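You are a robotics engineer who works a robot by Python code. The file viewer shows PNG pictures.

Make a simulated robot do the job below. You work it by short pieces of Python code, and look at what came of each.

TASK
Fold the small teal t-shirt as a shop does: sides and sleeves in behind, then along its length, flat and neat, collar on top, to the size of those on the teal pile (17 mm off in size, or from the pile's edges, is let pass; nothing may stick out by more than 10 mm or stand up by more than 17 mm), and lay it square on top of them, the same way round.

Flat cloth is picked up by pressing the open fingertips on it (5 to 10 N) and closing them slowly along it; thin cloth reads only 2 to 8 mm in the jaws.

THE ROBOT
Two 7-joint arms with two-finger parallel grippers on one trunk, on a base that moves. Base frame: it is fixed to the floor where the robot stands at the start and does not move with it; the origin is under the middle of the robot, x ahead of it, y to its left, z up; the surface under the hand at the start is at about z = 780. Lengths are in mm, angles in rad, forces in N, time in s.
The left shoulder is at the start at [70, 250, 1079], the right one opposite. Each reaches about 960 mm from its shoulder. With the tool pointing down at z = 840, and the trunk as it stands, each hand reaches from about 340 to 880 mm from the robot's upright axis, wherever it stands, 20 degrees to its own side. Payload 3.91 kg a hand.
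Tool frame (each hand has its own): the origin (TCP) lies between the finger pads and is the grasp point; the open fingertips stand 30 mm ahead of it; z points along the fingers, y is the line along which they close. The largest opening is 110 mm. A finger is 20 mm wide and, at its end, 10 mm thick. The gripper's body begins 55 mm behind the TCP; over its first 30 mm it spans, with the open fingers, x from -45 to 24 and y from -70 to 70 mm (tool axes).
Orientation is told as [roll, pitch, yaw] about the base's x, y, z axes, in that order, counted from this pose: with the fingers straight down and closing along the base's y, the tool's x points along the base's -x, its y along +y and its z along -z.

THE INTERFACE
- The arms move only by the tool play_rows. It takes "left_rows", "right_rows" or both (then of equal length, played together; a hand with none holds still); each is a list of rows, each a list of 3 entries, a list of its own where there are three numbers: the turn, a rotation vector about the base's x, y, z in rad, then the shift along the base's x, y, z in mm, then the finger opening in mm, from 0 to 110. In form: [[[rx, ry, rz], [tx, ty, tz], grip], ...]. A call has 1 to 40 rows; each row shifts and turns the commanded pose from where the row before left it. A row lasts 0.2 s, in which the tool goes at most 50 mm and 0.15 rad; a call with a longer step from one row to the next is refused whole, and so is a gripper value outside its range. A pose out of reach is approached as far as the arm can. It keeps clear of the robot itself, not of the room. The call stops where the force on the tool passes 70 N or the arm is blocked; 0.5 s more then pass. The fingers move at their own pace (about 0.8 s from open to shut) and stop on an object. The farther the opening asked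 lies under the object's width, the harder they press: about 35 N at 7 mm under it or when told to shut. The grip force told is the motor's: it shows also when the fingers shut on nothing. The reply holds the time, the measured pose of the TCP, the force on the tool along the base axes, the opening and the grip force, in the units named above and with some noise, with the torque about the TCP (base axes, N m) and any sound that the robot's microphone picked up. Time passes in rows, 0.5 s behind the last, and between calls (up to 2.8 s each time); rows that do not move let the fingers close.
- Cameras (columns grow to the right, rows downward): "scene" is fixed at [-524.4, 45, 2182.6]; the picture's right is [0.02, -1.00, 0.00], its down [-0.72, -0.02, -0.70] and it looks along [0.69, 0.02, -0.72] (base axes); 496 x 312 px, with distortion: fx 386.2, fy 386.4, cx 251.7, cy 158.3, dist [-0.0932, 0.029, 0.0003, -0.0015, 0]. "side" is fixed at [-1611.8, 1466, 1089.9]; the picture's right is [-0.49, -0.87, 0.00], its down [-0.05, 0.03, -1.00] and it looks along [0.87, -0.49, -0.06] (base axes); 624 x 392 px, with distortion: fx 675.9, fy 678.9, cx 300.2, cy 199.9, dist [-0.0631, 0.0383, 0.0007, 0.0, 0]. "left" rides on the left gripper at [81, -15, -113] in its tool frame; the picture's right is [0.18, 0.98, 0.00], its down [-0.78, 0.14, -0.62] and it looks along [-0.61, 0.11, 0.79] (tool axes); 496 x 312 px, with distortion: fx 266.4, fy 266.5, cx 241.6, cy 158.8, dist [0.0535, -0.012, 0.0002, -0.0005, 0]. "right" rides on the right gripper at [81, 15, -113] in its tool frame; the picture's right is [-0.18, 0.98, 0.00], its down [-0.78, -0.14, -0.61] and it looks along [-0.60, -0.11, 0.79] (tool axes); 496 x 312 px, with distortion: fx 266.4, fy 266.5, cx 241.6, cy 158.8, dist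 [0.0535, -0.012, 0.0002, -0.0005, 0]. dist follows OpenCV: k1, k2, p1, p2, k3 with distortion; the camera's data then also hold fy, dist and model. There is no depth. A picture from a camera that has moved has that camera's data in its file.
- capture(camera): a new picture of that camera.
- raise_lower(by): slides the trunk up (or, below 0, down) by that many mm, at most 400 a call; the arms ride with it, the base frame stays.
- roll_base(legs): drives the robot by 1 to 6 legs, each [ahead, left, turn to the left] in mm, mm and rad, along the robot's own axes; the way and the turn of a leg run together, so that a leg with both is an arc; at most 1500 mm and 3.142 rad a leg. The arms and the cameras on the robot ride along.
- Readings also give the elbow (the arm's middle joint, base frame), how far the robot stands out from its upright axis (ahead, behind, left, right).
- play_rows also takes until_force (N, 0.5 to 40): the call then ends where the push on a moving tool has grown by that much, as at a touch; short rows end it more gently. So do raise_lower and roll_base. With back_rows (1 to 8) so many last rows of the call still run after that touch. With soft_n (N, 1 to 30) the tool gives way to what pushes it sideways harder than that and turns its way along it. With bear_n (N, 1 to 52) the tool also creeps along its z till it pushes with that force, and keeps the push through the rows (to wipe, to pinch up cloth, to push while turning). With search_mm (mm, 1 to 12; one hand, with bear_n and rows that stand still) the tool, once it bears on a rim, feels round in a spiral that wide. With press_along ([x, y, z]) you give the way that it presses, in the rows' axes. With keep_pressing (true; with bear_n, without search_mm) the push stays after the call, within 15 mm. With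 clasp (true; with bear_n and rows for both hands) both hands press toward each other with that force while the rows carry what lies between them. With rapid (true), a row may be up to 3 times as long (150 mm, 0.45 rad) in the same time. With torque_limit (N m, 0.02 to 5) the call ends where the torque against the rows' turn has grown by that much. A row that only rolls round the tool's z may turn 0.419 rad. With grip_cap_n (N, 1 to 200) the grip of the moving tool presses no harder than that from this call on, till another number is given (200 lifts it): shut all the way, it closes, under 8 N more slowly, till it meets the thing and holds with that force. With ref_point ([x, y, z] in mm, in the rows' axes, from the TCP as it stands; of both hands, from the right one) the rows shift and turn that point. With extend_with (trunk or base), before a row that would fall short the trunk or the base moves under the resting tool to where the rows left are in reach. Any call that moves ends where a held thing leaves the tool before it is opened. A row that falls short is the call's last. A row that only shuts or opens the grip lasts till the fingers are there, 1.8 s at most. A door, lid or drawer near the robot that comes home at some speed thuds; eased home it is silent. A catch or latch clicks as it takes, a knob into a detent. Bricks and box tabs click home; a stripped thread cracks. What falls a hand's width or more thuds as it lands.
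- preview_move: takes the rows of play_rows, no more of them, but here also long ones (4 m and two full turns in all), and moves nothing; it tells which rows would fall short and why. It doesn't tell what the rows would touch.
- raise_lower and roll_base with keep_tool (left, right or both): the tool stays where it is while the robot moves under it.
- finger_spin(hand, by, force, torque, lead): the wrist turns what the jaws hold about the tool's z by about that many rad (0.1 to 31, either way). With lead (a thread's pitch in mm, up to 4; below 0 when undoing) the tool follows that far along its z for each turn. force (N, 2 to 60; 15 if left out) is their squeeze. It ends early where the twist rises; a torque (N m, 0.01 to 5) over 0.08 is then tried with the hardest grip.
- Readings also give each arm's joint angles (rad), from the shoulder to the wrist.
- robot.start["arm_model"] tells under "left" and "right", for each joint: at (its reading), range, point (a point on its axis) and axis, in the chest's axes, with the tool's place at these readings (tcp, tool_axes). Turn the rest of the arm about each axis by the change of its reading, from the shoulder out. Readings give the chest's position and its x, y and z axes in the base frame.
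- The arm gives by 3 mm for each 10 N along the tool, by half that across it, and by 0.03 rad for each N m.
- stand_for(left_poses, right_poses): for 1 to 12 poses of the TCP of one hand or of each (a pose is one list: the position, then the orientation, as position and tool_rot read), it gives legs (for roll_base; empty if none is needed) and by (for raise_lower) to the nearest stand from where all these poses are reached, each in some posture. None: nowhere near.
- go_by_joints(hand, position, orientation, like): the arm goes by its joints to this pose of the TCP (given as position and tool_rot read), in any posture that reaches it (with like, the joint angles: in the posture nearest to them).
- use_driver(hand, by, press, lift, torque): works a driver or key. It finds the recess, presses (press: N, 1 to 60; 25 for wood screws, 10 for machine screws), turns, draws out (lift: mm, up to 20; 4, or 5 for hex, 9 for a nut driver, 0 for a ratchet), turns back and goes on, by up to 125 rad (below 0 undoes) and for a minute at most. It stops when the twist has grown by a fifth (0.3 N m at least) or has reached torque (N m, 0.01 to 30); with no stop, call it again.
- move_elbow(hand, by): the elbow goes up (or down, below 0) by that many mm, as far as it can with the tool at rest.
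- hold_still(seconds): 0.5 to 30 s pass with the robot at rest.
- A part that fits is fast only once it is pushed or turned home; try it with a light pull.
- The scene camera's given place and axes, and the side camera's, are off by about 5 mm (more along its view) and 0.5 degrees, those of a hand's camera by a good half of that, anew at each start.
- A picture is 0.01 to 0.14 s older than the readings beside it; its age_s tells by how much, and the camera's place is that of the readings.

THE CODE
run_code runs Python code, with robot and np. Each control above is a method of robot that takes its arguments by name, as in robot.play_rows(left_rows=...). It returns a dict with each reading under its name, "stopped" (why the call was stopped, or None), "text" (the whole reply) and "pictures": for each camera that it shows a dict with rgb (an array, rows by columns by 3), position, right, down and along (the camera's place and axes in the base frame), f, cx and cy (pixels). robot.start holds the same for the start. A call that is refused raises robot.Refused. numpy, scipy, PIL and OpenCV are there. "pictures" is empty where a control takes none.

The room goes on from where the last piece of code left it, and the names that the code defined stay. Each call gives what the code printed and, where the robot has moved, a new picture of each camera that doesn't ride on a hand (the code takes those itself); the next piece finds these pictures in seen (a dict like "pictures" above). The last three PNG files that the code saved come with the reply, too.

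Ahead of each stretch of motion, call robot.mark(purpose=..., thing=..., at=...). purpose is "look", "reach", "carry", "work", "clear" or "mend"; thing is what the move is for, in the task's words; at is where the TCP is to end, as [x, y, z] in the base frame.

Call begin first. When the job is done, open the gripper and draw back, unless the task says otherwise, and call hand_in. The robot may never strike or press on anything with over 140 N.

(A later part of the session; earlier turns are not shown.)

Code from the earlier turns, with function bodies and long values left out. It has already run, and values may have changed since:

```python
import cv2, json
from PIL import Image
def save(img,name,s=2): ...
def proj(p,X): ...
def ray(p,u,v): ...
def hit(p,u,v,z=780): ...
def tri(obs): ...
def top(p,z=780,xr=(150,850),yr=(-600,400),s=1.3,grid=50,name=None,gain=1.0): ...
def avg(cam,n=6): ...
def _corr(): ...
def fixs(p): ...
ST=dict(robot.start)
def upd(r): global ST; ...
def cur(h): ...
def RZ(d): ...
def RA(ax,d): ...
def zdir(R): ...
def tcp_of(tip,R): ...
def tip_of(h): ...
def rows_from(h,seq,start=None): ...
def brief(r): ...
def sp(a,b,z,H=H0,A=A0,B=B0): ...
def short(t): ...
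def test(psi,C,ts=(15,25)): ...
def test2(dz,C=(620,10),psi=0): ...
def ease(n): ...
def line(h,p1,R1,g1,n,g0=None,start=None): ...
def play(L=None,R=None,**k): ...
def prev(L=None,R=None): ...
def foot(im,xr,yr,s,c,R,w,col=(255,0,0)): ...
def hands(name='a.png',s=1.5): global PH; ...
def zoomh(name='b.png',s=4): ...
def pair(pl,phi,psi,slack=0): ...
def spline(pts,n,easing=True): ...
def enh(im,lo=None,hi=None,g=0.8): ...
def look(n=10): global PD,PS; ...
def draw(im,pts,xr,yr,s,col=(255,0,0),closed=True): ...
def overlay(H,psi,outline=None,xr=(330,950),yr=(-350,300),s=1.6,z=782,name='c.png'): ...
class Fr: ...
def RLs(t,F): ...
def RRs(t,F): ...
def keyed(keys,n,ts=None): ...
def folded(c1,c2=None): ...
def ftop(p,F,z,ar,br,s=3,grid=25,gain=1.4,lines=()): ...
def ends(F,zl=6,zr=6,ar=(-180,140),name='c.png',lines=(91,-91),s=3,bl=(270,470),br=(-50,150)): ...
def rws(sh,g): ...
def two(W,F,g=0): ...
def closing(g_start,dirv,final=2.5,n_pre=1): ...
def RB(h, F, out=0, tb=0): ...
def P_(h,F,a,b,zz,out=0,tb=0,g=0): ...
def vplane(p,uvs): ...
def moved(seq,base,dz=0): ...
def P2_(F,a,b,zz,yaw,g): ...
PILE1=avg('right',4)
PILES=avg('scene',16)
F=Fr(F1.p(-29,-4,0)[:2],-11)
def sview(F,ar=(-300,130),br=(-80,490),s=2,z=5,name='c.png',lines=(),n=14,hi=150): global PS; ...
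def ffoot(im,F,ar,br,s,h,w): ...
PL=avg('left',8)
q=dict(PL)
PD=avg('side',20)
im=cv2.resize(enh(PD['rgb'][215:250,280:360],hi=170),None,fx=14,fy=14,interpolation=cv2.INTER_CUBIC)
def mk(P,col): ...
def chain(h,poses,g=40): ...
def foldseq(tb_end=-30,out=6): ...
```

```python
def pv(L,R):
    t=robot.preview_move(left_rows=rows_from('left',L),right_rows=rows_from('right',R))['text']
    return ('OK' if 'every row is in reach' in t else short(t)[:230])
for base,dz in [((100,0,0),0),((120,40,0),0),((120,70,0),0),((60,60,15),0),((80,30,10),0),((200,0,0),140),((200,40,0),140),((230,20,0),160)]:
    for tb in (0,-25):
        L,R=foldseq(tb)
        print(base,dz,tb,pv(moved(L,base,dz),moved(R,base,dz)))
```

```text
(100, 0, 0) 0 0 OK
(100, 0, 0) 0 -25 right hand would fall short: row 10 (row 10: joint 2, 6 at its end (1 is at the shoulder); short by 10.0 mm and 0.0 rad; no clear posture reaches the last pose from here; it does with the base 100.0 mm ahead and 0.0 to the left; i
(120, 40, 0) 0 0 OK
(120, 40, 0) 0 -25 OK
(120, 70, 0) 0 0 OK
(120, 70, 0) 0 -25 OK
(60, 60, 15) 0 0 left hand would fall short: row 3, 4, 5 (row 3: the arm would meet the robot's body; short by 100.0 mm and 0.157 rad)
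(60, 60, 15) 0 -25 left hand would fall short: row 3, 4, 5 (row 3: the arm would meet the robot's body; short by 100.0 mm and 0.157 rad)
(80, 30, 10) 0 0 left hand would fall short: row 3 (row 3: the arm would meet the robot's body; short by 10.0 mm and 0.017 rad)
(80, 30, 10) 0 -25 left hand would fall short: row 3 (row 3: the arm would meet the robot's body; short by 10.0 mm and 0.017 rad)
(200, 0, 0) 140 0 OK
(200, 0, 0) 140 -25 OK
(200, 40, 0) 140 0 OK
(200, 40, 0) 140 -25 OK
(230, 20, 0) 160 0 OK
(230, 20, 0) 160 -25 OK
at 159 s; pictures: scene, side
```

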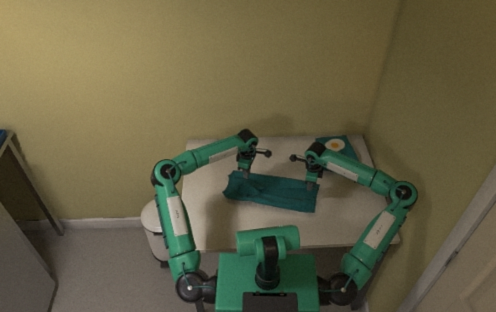

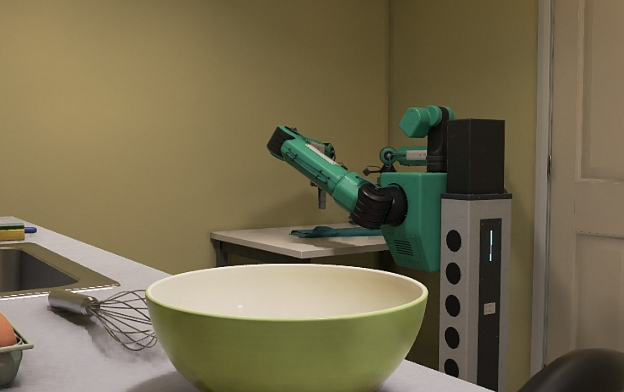

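```python
robot.mark(purpose='work',thing='sleeve of the small teal t-shirt (pat it flat)',at=P2_(F,-58,316,8,153,30)[0].round().tolist())
pl=P2_(F,-58,316,44,153,30); pr=P_('right',F,19,19,70,6,0,40)
L=line('left',pl[0],pl[1],30,16); R=line('right',pr[0],pr[1],40,16)
if prev(L,R):
    r=play(L,R)
    hands('a.png')
    r=upd(robot.play_rows(left_rows=[rws([0,0,-5],30)]*9,until_force=15)); brief(r)
    print(tip_of('left')[2]-780, ST['right_elbow'],ST['stands out'])
    hands('b.png')
```

```text
every row is in reach
stopped: None clock 163.0
left [637.0, 73.8, 854.2] [ -0.2  -0.2 141.7] F [-0.3, 0.0, -0.2] w 31.1 gf 0.0
right [659.7, -233.0, 878.4] [ -0.3  -6.1 169.5] F [-0.2, 0.3, 0.2] w 38.5 gf 0.0
stopped: None clock 165.0
left [636.7, 74.4, 816.4] [-1.000e-01  4.000e-01  1.417e+02] F [-0.3, 1.5, 13.6] w 28.5 gf 1.4
right [658.4, -232.9, 879.8] [ -0.3  -5.9 169.6] F [-0.1, 0.4, 0.2] w 38.5 gf 0.0
6.400794995508704 [374.0, -451.0, 1107.0] [770.0, 290.0, 430.0, 540.0]
at 165 s; pictures: scene, side, a.png, b.png
```

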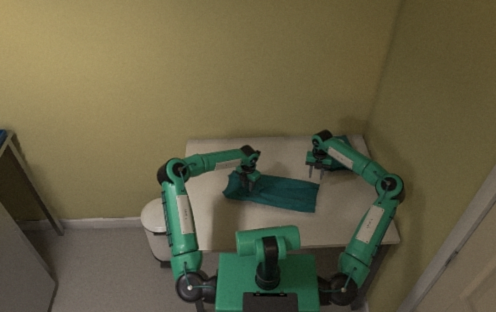

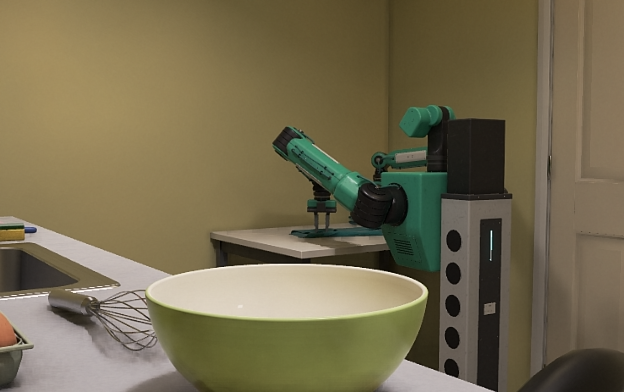

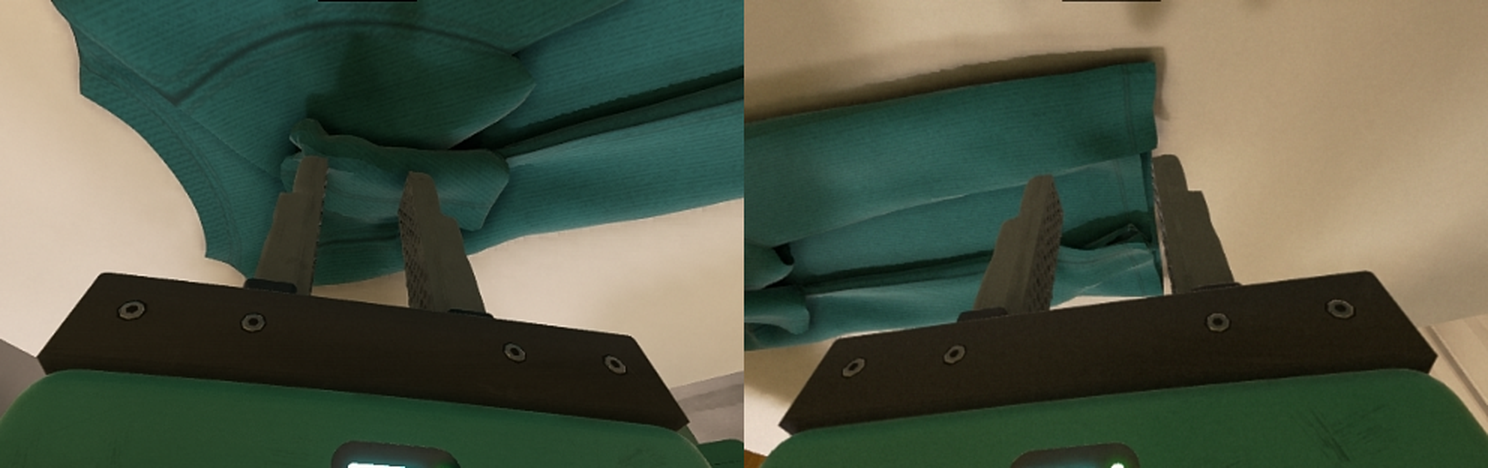

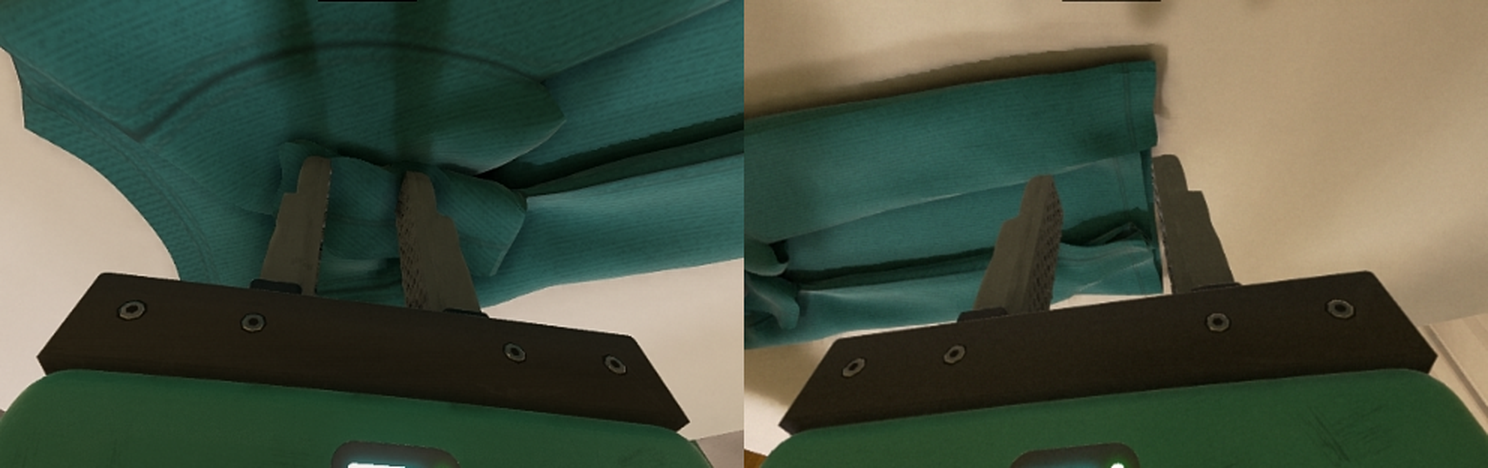

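```python
PA_press=PH
robot.mark(purpose='reach',thing='hem of the small teal t-shirt',at=P_('left',F,-118,24,3,6,0,40)[0].round().tolist())
K=keyed([[-58,316,6.4,153,29],[-58,316,35,153,30],[-62,300,62,160,34]],6)
L=[P2_(F,*k) for k in K]
r=play(L)
hands('a.png')
def sidez(name='b.png',box=(215,250,280,360),pts=(),s=14,off=(-82/14,-57/14)):
    global PD
    PD=avg('side',20); r0,r1,c0,c1=box
    im=cv2.resize(enh(PD['rgb'][r0:r1,c0:c1],hi=170),None,fx=s,fy=s,interpolation=cv2.INTER_CUBIC)
    for P,col in pts:
        u=proj(PD,np.array(P))+np.array(off); cv2.circle(im,(int((u[0]-c0+.5)*s),int((u[1]-r0+.5)*s)),3,col,-1)
    Image.fromarray(im).save(name)
hp=[(F.p(a,b,hgt),col) for hgt,col in [(10,(255,255,0)),(20,(255,0,255)),(30,(255,255,255))] for (a,b) in [(-40,345),(-58,308),(-76,270)]]
sidez(pts=hp)
```

```text
stopped: None clock 166.9
left [631.0, 59.4, 864.7] [-1.000e-01 -5.000e-01  1.489e+02] F [-0.3, 0.3, -0.5] w 34.0 gf 0.0
right [659.5, -232.9, 879.0] [ -0.3  -6.  169.6] F [-0.1, 0.2, 0.3] w 38.5 gf 0.1
at 167 s; pictures: scene, side, a.png, b.png
```

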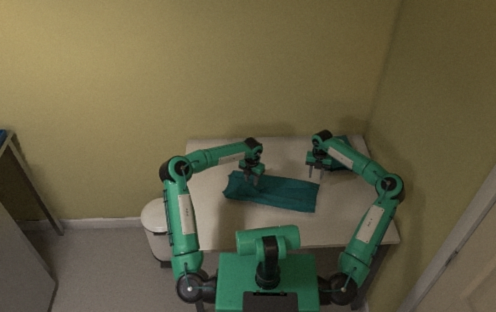

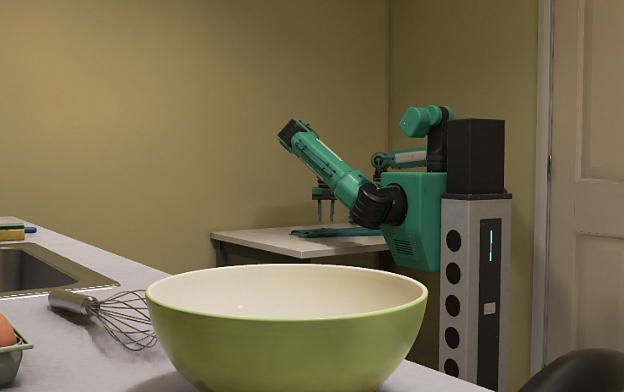

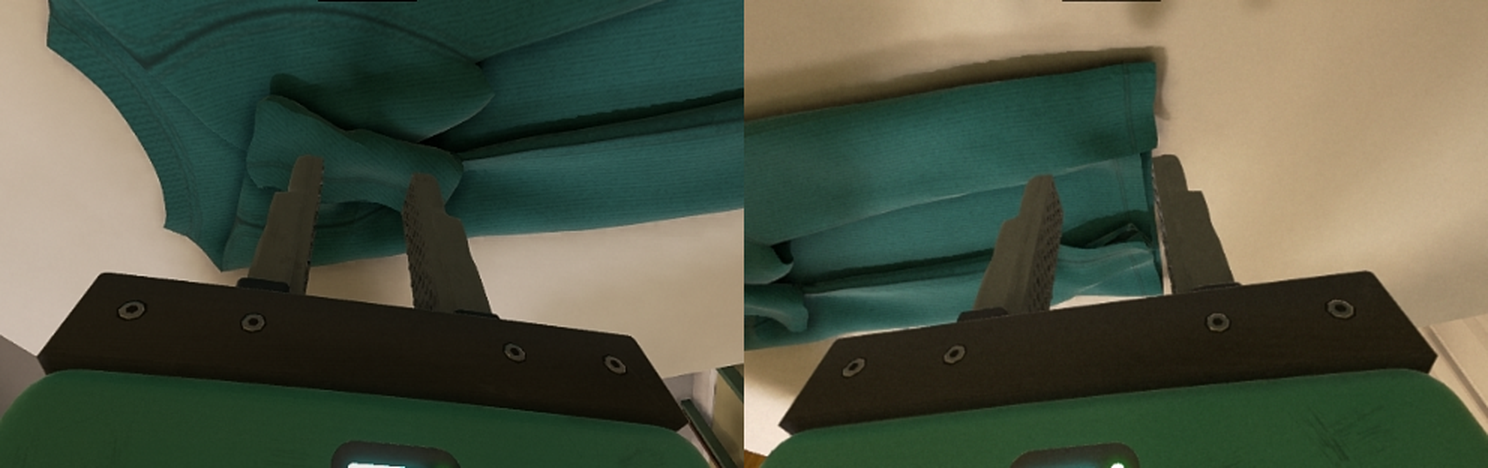

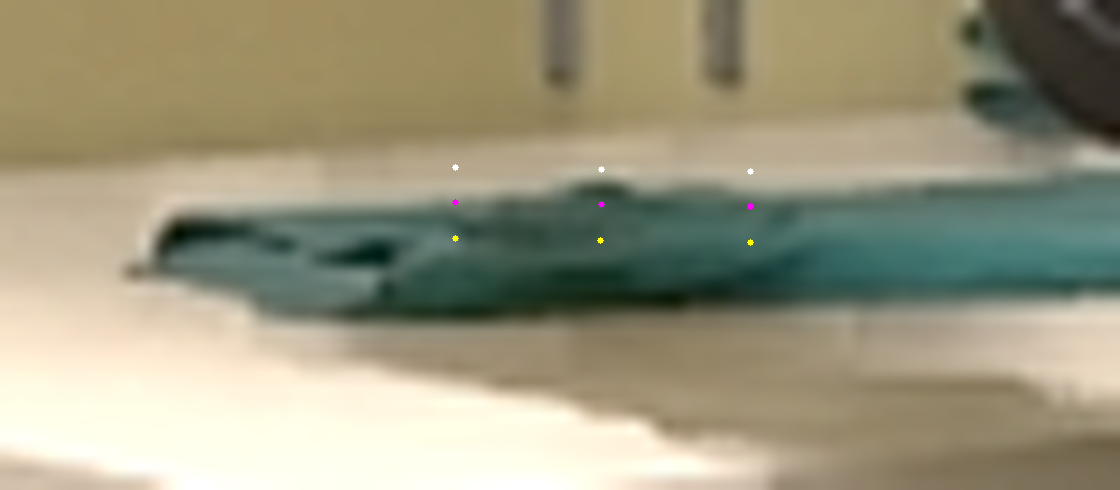

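```python
PH={c:avg(c,8) for c in ['left','right']}
save(enh(PH['left']['rgb'][20:190,120:400],hi=110),'a.png',5)
save(enh(PH['right']['rgb'][20:230,60:330],hi=130),'b.png',5)
```

```text
at 167 s; pictures: a.png, b.png
```

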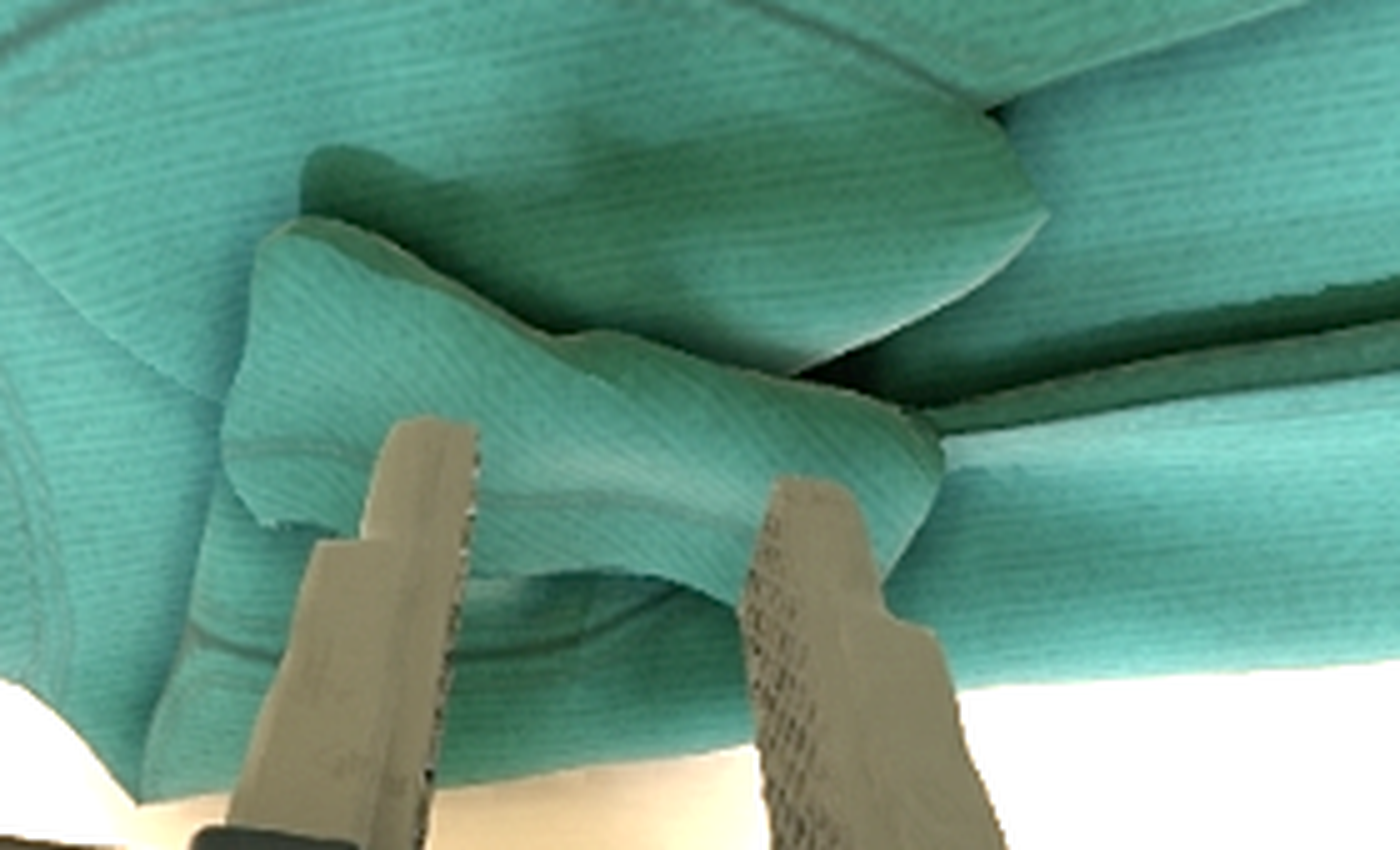

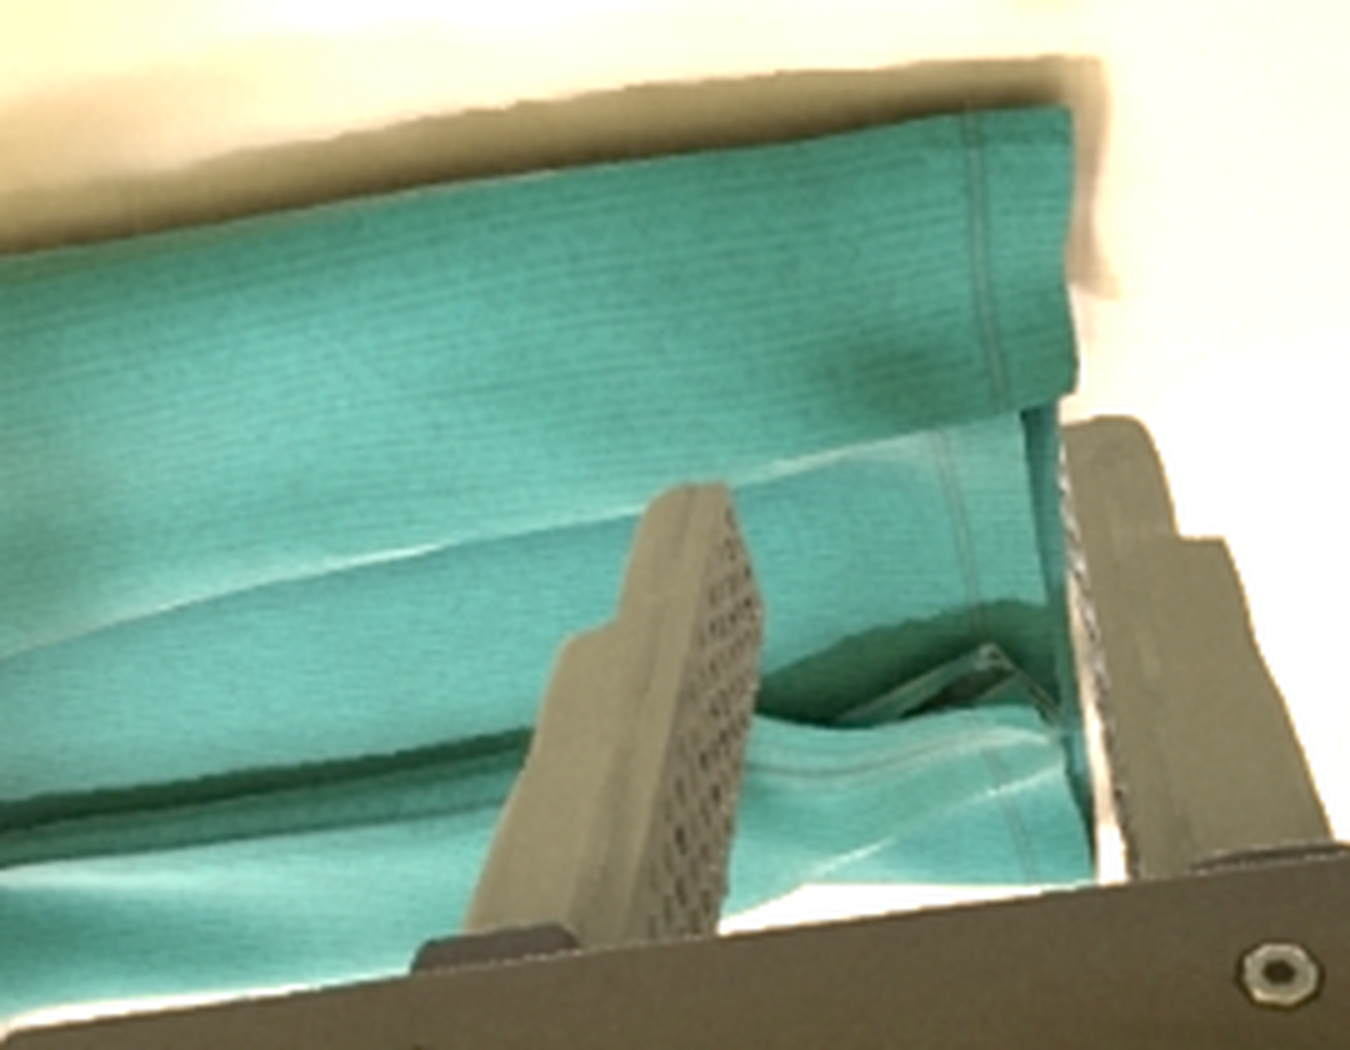

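```python
robot.mark(purpose='reach',thing='hem of the small teal t-shirt',at=P_('left',F,-118,24,3,6,0,40)[0].round().tolist())
r=upd(robot.roll_base(legs=[[121,64,0]],keep_tool='both')); brief(r)
print(ST['robot x, y, heading'],ST['right_elbow'],ST['left_elbow'],ST['stands out'],ST['chest position'])
pl=P_('left',F,-118,26,42,6,0,42); pr=P_('right',F,19,20,42,6,0,42)
L=line('left',pl[0],pl[1],42,10); R=line('right',pr[0],pr[1],42,10)
if prev(L,R):
    r=play(L,R); hands('a.png')
    print(ST['right_elbow'],ST['left_elbow'],ST['stands out'])
```

```text
stopped: None clock 170.3
left [633.1, 61.5, 864.9] [ -0.2  -0.6 149.1] F [0.2, -0.4, -0.2] w 34.0 gf 0.1
right [662.8, -230.5, 879.0] [ -0.4  -6.1 169.7] F [0.1, 0.2, 0.3] w 38.5 gf 0.1
[121.5, 65.9, 0.005] [404.9, -481.1, 1106.1] [491.0, 374.1, 1198.0] [660.0, 290.0, 380.0, 640.0] [126.5, 63.6, 938.6]
every row is in reach
stopped: None clock 173.7
left [520.6, -197.9, 851.6] [  0.    5.9 169.1] F [0.3, 0.1, -0.5] w 40.3 gf 0.0
right [659.3, -231.1, 851.6] [  0.   -6.2 169.2] F [0.0, 0.3, 0.5] w 41.4 gf 0.0
[409.0, -483.9, 1097.1] [535.0, 174.1, 1090.1] [650.0, 290.0, 320.0, 640.0]
at 174 s; pictures: scene, side, a.png
```

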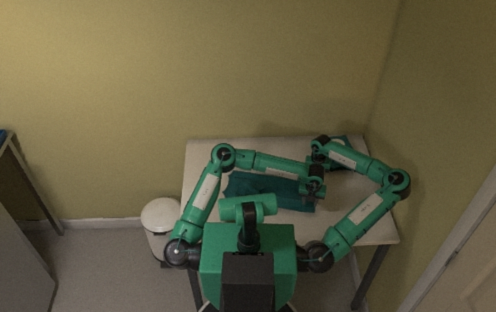

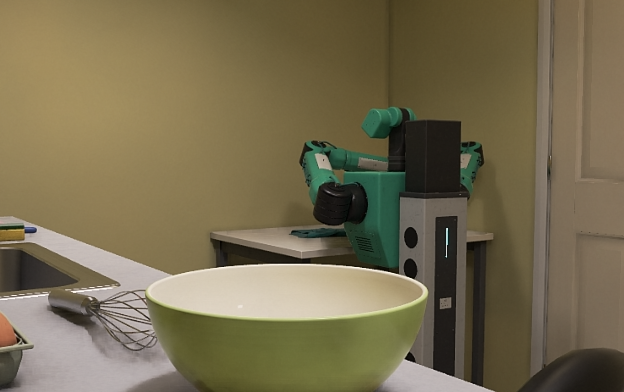

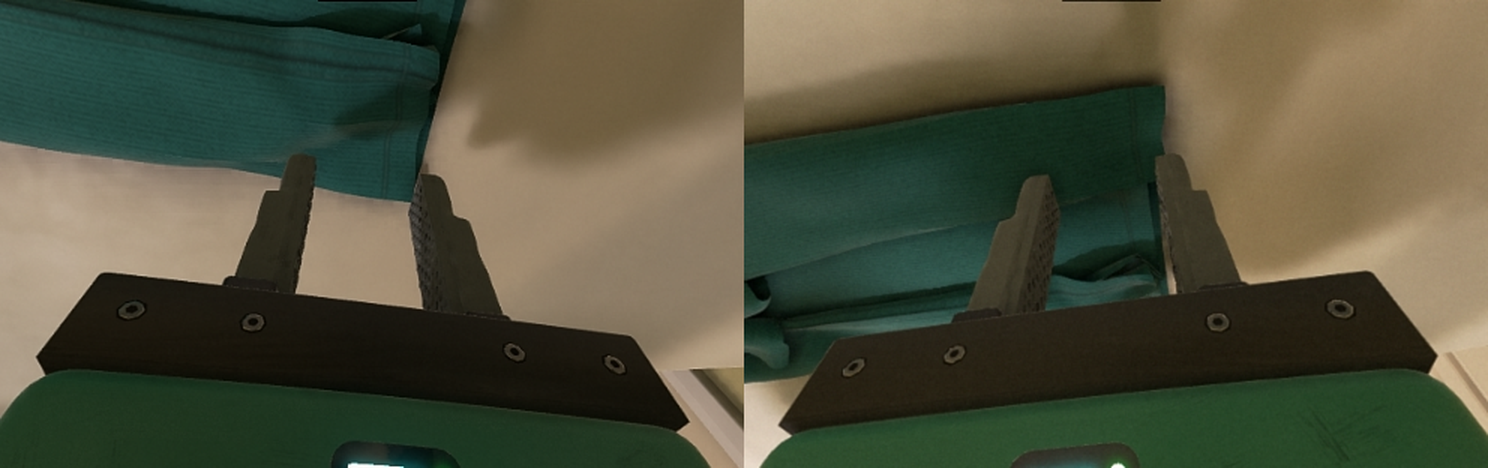

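```python
PH={c:avg(c,6) for c in ['left','right']}
def ft2(zl,zr,ar,br,s=4,hi=130,name='a.png',lines=()):
    ims=[]
    for h,zz_ in (('left',zl),('right',zr)):
        q=dict(PH[h]); q['rgb']=enh(q['rgb'],hi=hi); ims.append(ftop(q,F,zz_,ar,br,s,gain=1,lines=lines))
    Image.fromarray(np.hstack(ims)).save(name)
ft2(6,8,(-170,70),(-40,130))
```

```text
at 174 s; pictures: a.png
```

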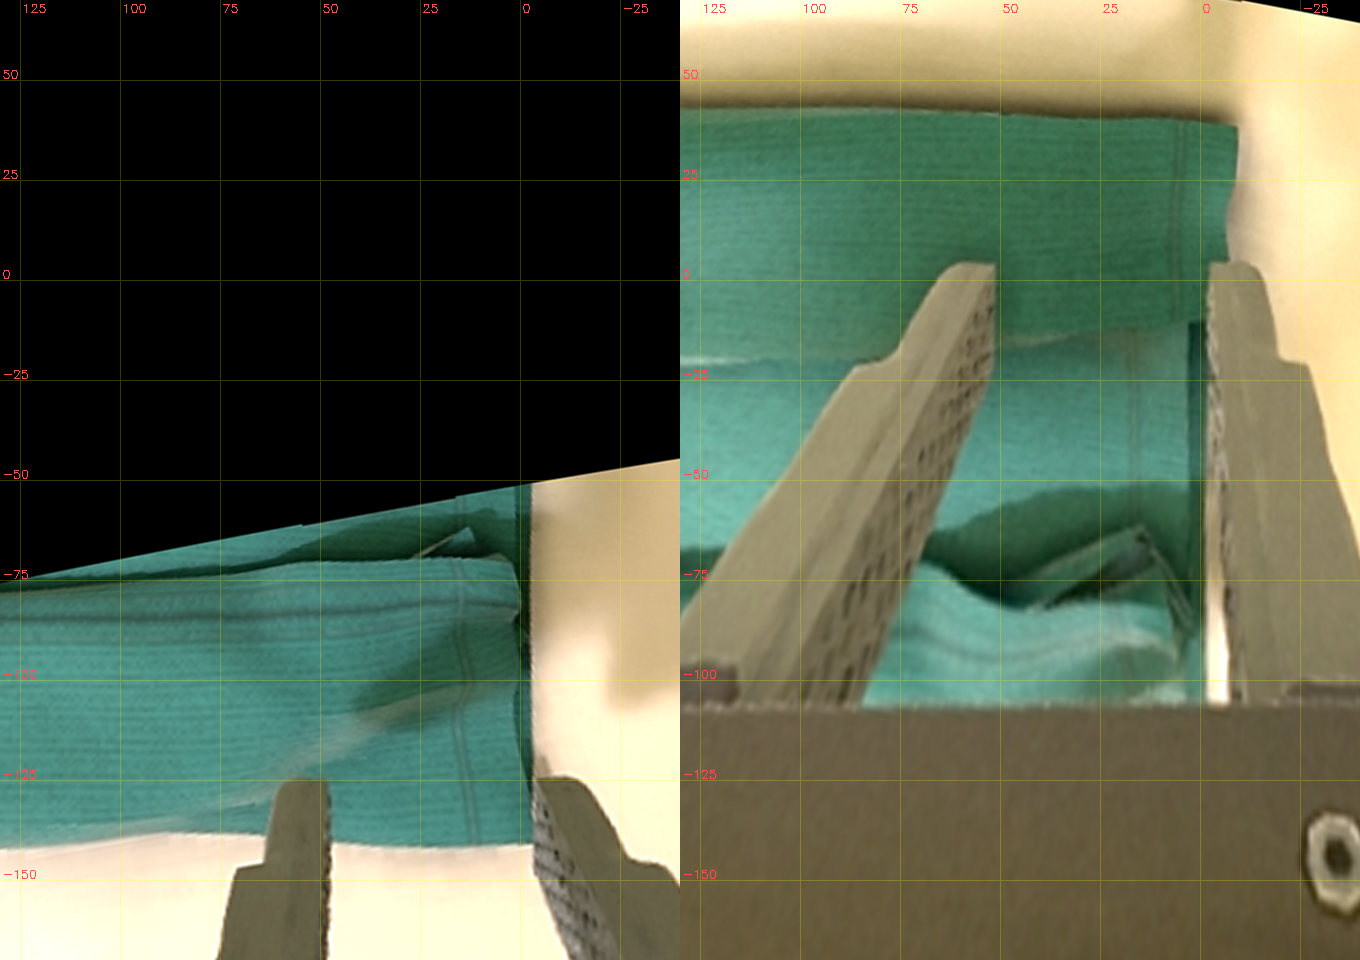

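```python
pl=P_('left',F,-120,25,8,6,0,42); pr=P_('right',F,18,23,6,6,0,42)
robot.mark(purpose='reach',thing='hem of the small teal t-shirt',at=pl[0].round().tolist())
L=line('left',pl[0],pl[1],42,4,g0=42); R=line('right',pr[0],pr[1],42,4,g0=42)
r=play(L,R)
gs=[42,42,42,42,38,34,30,26,22,18,15,12,0,0,0]
rows=[rws([0,0,0],g) for g in gs]
r=upd(robot.play_rows(left_rows=rows,right_rows=rows,bear_n=7)); brief(r)
print([ (h,F.ab(tip_of(h)),tip_of(h)[2]-780) for h in ['left','right']])
hands('a.png'); zoomh('b.png')
```

```text
stopped: None clock 175.0
left [517.7, -198.5, 818.1] [  0.    5.8 169. ] F [0.5, 0.0, 0.3] w 40.3 gf 0.1
right [659.3, -228.3, 815.6] [-1.000e-01 -5.700e+00  1.688e+02] F [-0.2, 0.3, 0.8] w 41.4 gf 0.1
stopped: None clock 183.2
left [518.4, -198.7, 812.3] [  0.4   6.  168.9] F [0.7, 0.2, 6.8] w 4.4 gf 11.9
right [659.0, -227.7, 812.0] [  0.   -5.8 168.8] F [0.1, -0.1, 7.3] w 5.2 gf 9.6
[('left', array([-119.7,   24.8,    2.5]), np.float64(2.465954066593895)), ('right', array([17.7, 23.4,  2.2]), np.float64(2.152884968720741))]
at 183 s; pictures: scene, side, a.png, b.png
```

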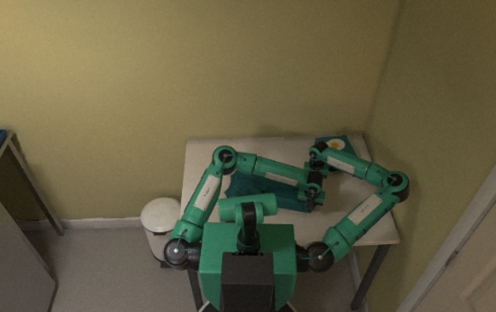

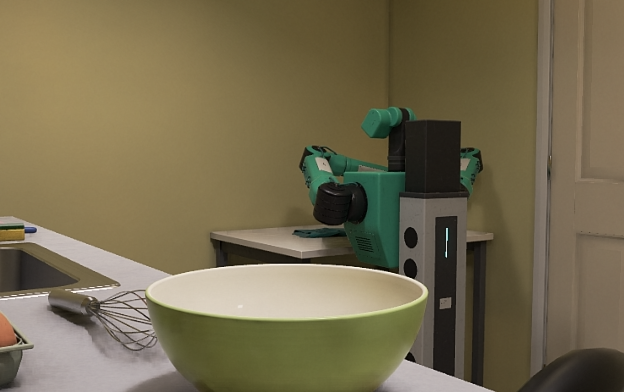

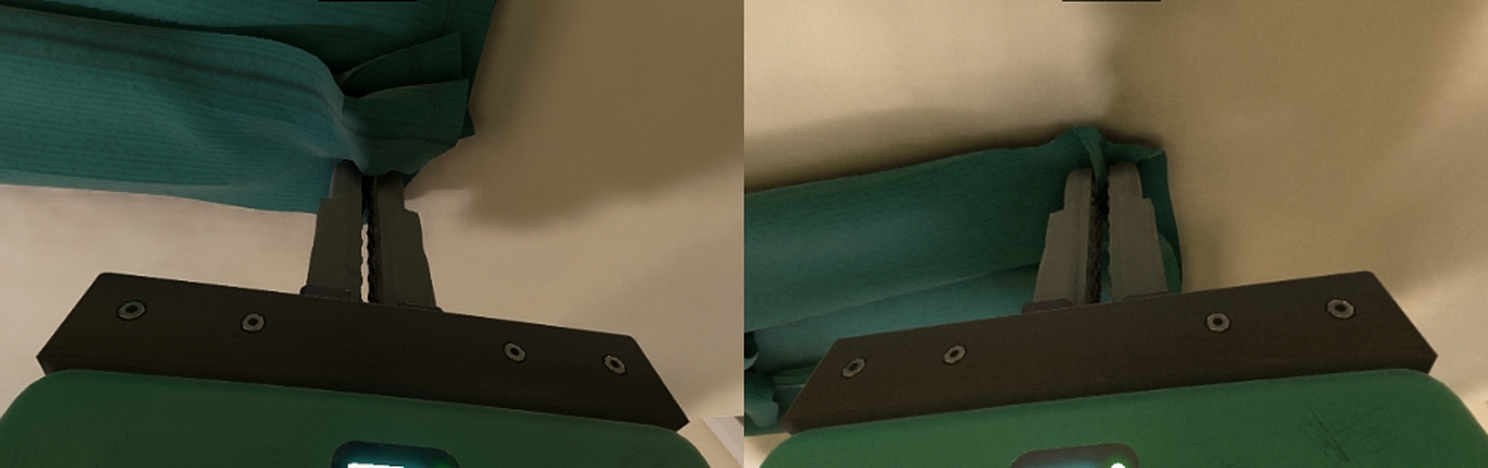

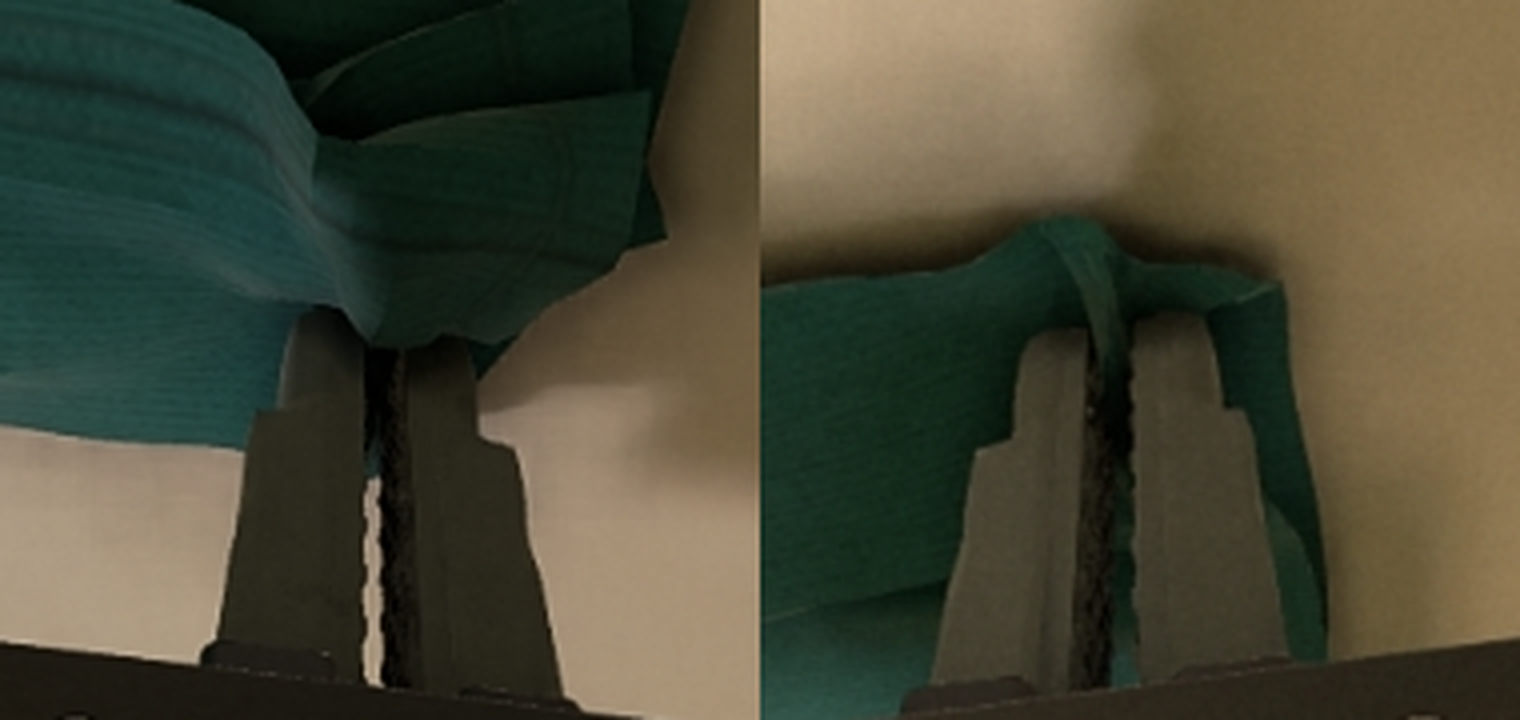

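```python
robot.mark(purpose='work',thing='small teal t-shirt (fold along its length)',at=P_('left',F,-119,372,18,6,-15,0)[0].round().tolist())
def hemrows(K,g=0):
    return ([P_('left',F,k[0],k[2],k[3],6,k[4],g) for k in K],[P_('right',F,k[1],k[2]-1.5,k[3],6,k[4],g) for k in K])
K=keyed([[-120,18,25,2.3,0],[-120,18,36,22,0],[-120,18,85,70,0],[-120,18,150,122,0]],10,[0,.2,.58,1])
L,R=hemrows(K)
if prev(L,R):
    r=play(L,R); hands('a.png'); look()
```

```text
every row is in reach
stopped: None clock 185.8
left [541.9, -76.1, 928.4] [ -0.3   6.4 168.8] F [0.3, 0.0, -0.3] w 4.1 gf 10.6
right [682.5, -105.9, 929.6] [ 1.000e-01 -5.900e+00  1.688e+02] F [0.0, 0.2, 0.3] w 4.8 gf 8.0
at 186 s; pictures: scene, side, a.png, b.png
```

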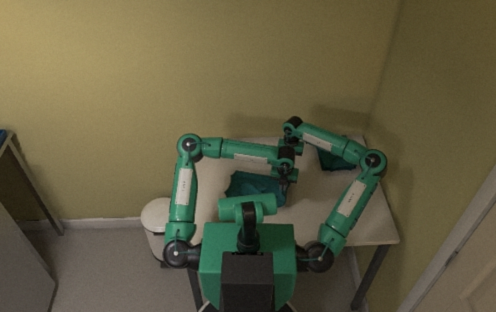

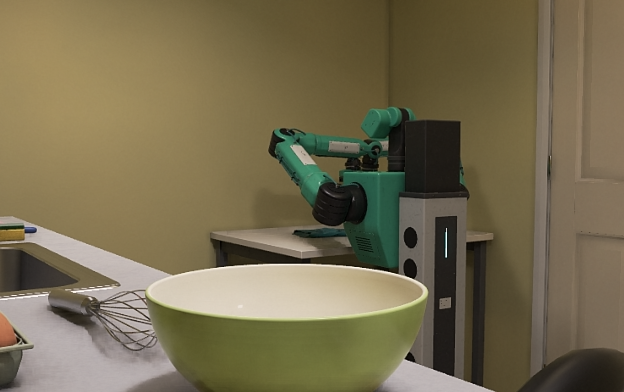

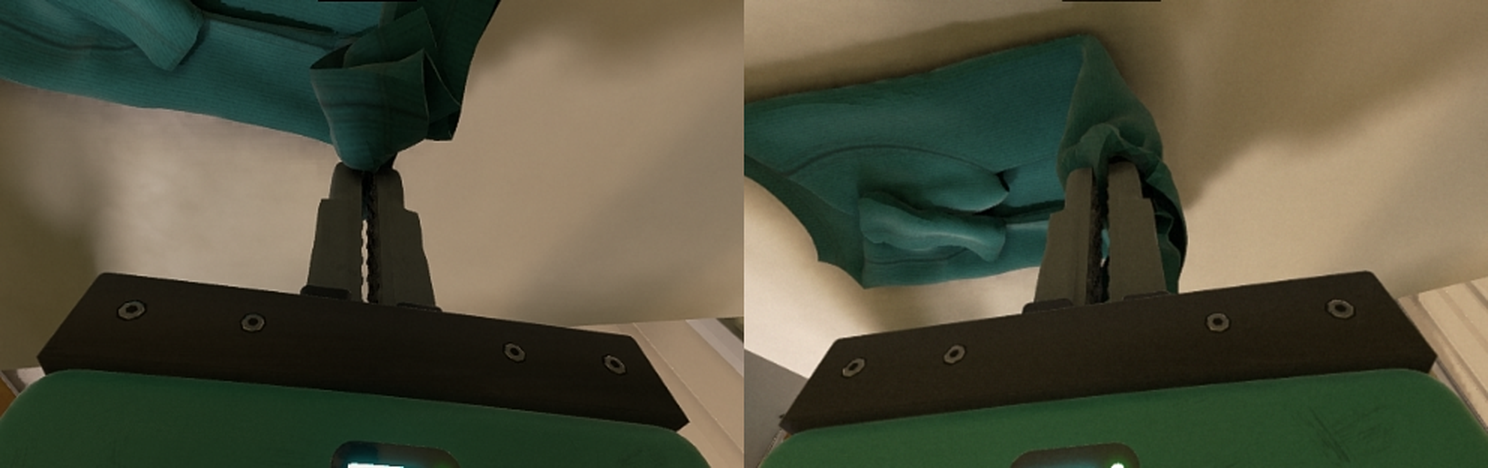

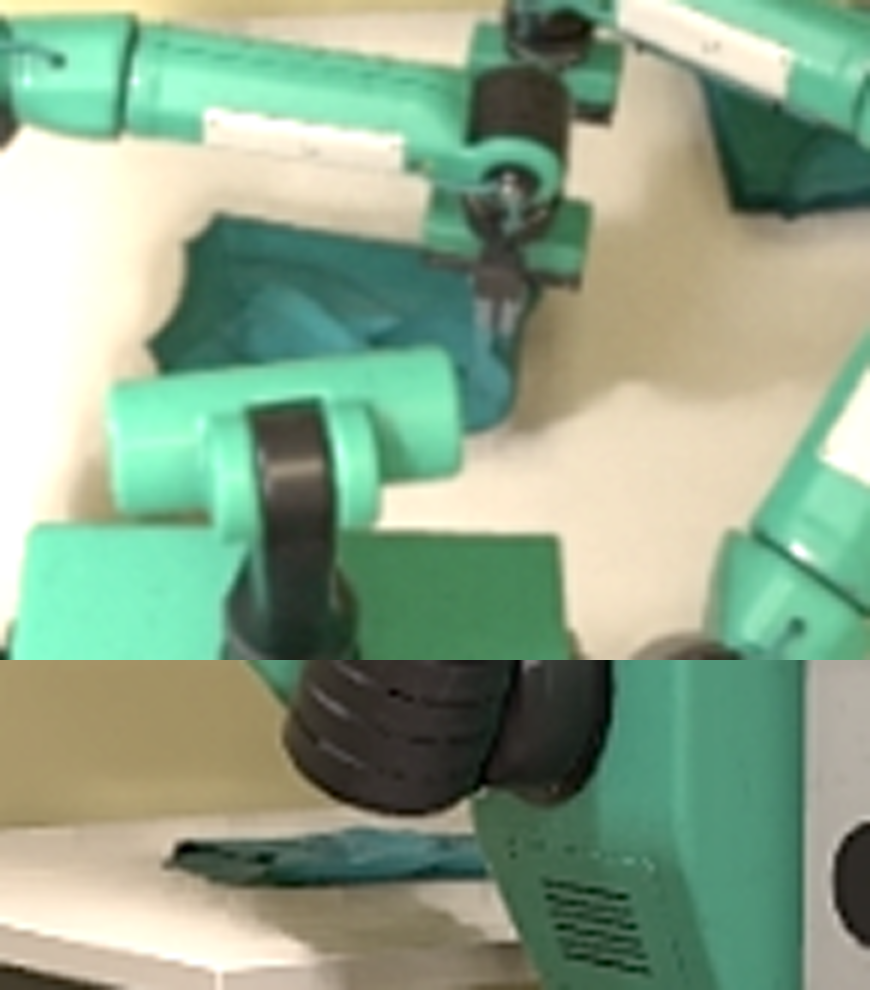

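```python
PH={c:avg(c,6) for c in ['left','right']}
save(np.hstack([enh(PH['left']['rgb'][0:150,170:350],hi=110),enh(PH['right']['rgb'][10:160,150:330],hi=110)]),'a.png',4)
sview(F,(-200,100),(80,470),s=3,name='c.png')
q=dict(PH['right']); q['rgb']=enh(q['rgb'],hi=130); Image.fromarray(ftop(q,F,5,(-170,80),(100,450),3,gain=1)).save('b.png')
```

```text
at 186 s; pictures: a.png, c.png, b.png
```

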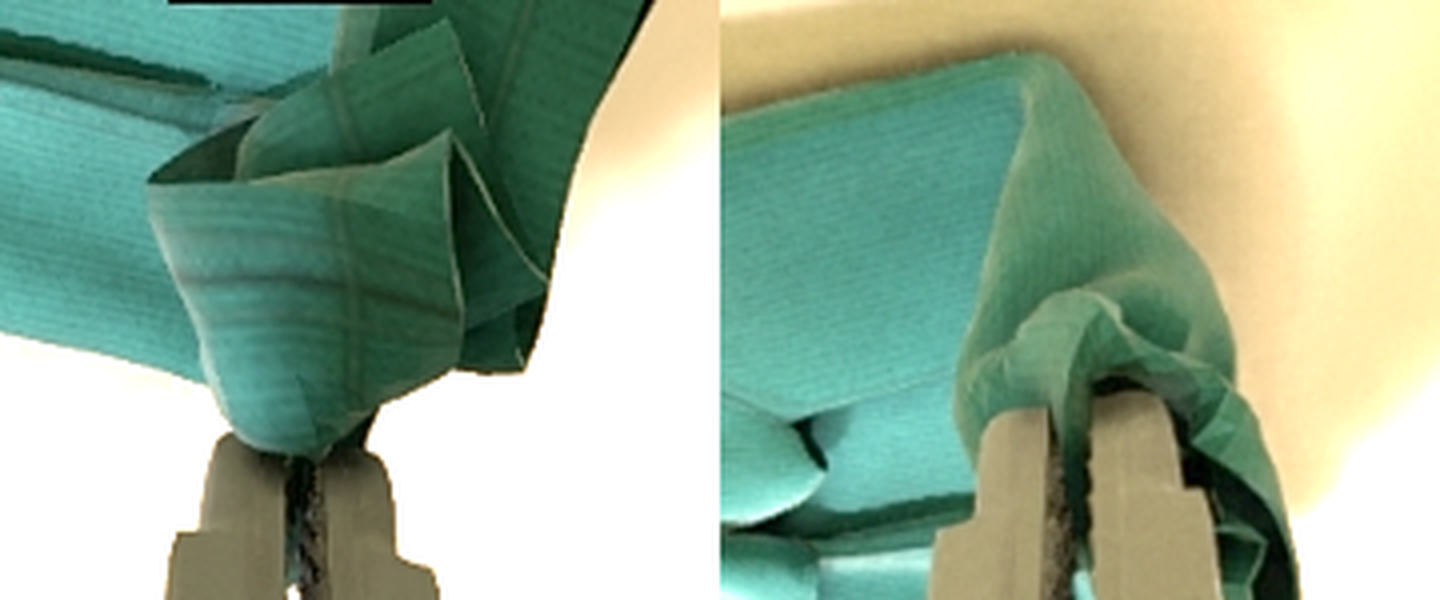

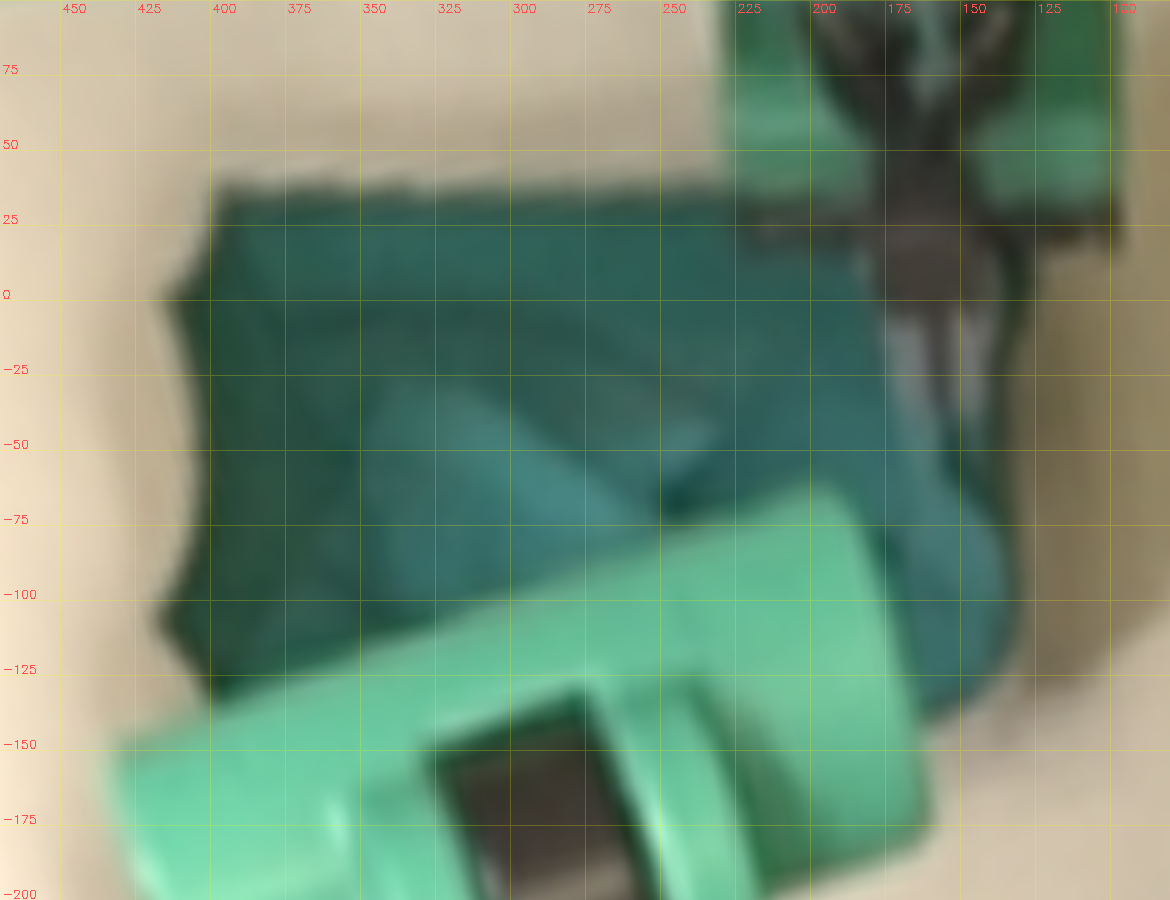

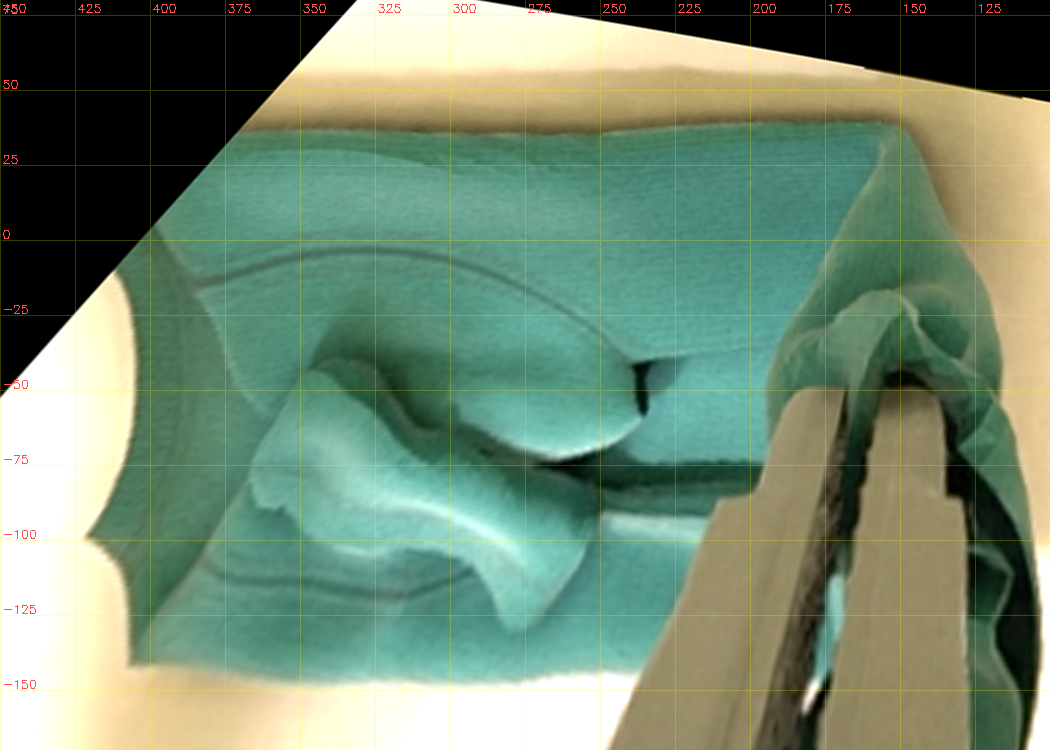

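```python
K=keyed([[-120,18,150,122,0],[-120,17.5,200,146,-2],[-120,17,250,136,-6],[-120,16,293,110,-10],[-120,15.5,322,77,-13],[-120,15,337,50,-15]],13)
L,R=hemrows(K)
if prev(L,R):
    r=play(L,R); hands('a.png'); sview(F,(-200,100),(120,470),s=3,name='c.png')
    ft2(10,10,(-170,80),(160,450),s=2.6,name='b.png')
```

```text
every row is in reach
stopped: None clock 189.6
left [579.4, 115.5, 858.8] [ 14.9   5.6 170.7] F [0.0, -0.4, -0.2] w 4.1 gf 11.1
right [717.6, 87.5, 858.2] [ 15.1  -5.9 167.5] F [0.2, 0.3, 0.2] w 4.8 gf 8.2
at 194 s; pictures: scene, side, a.png, c.png, b.png
```

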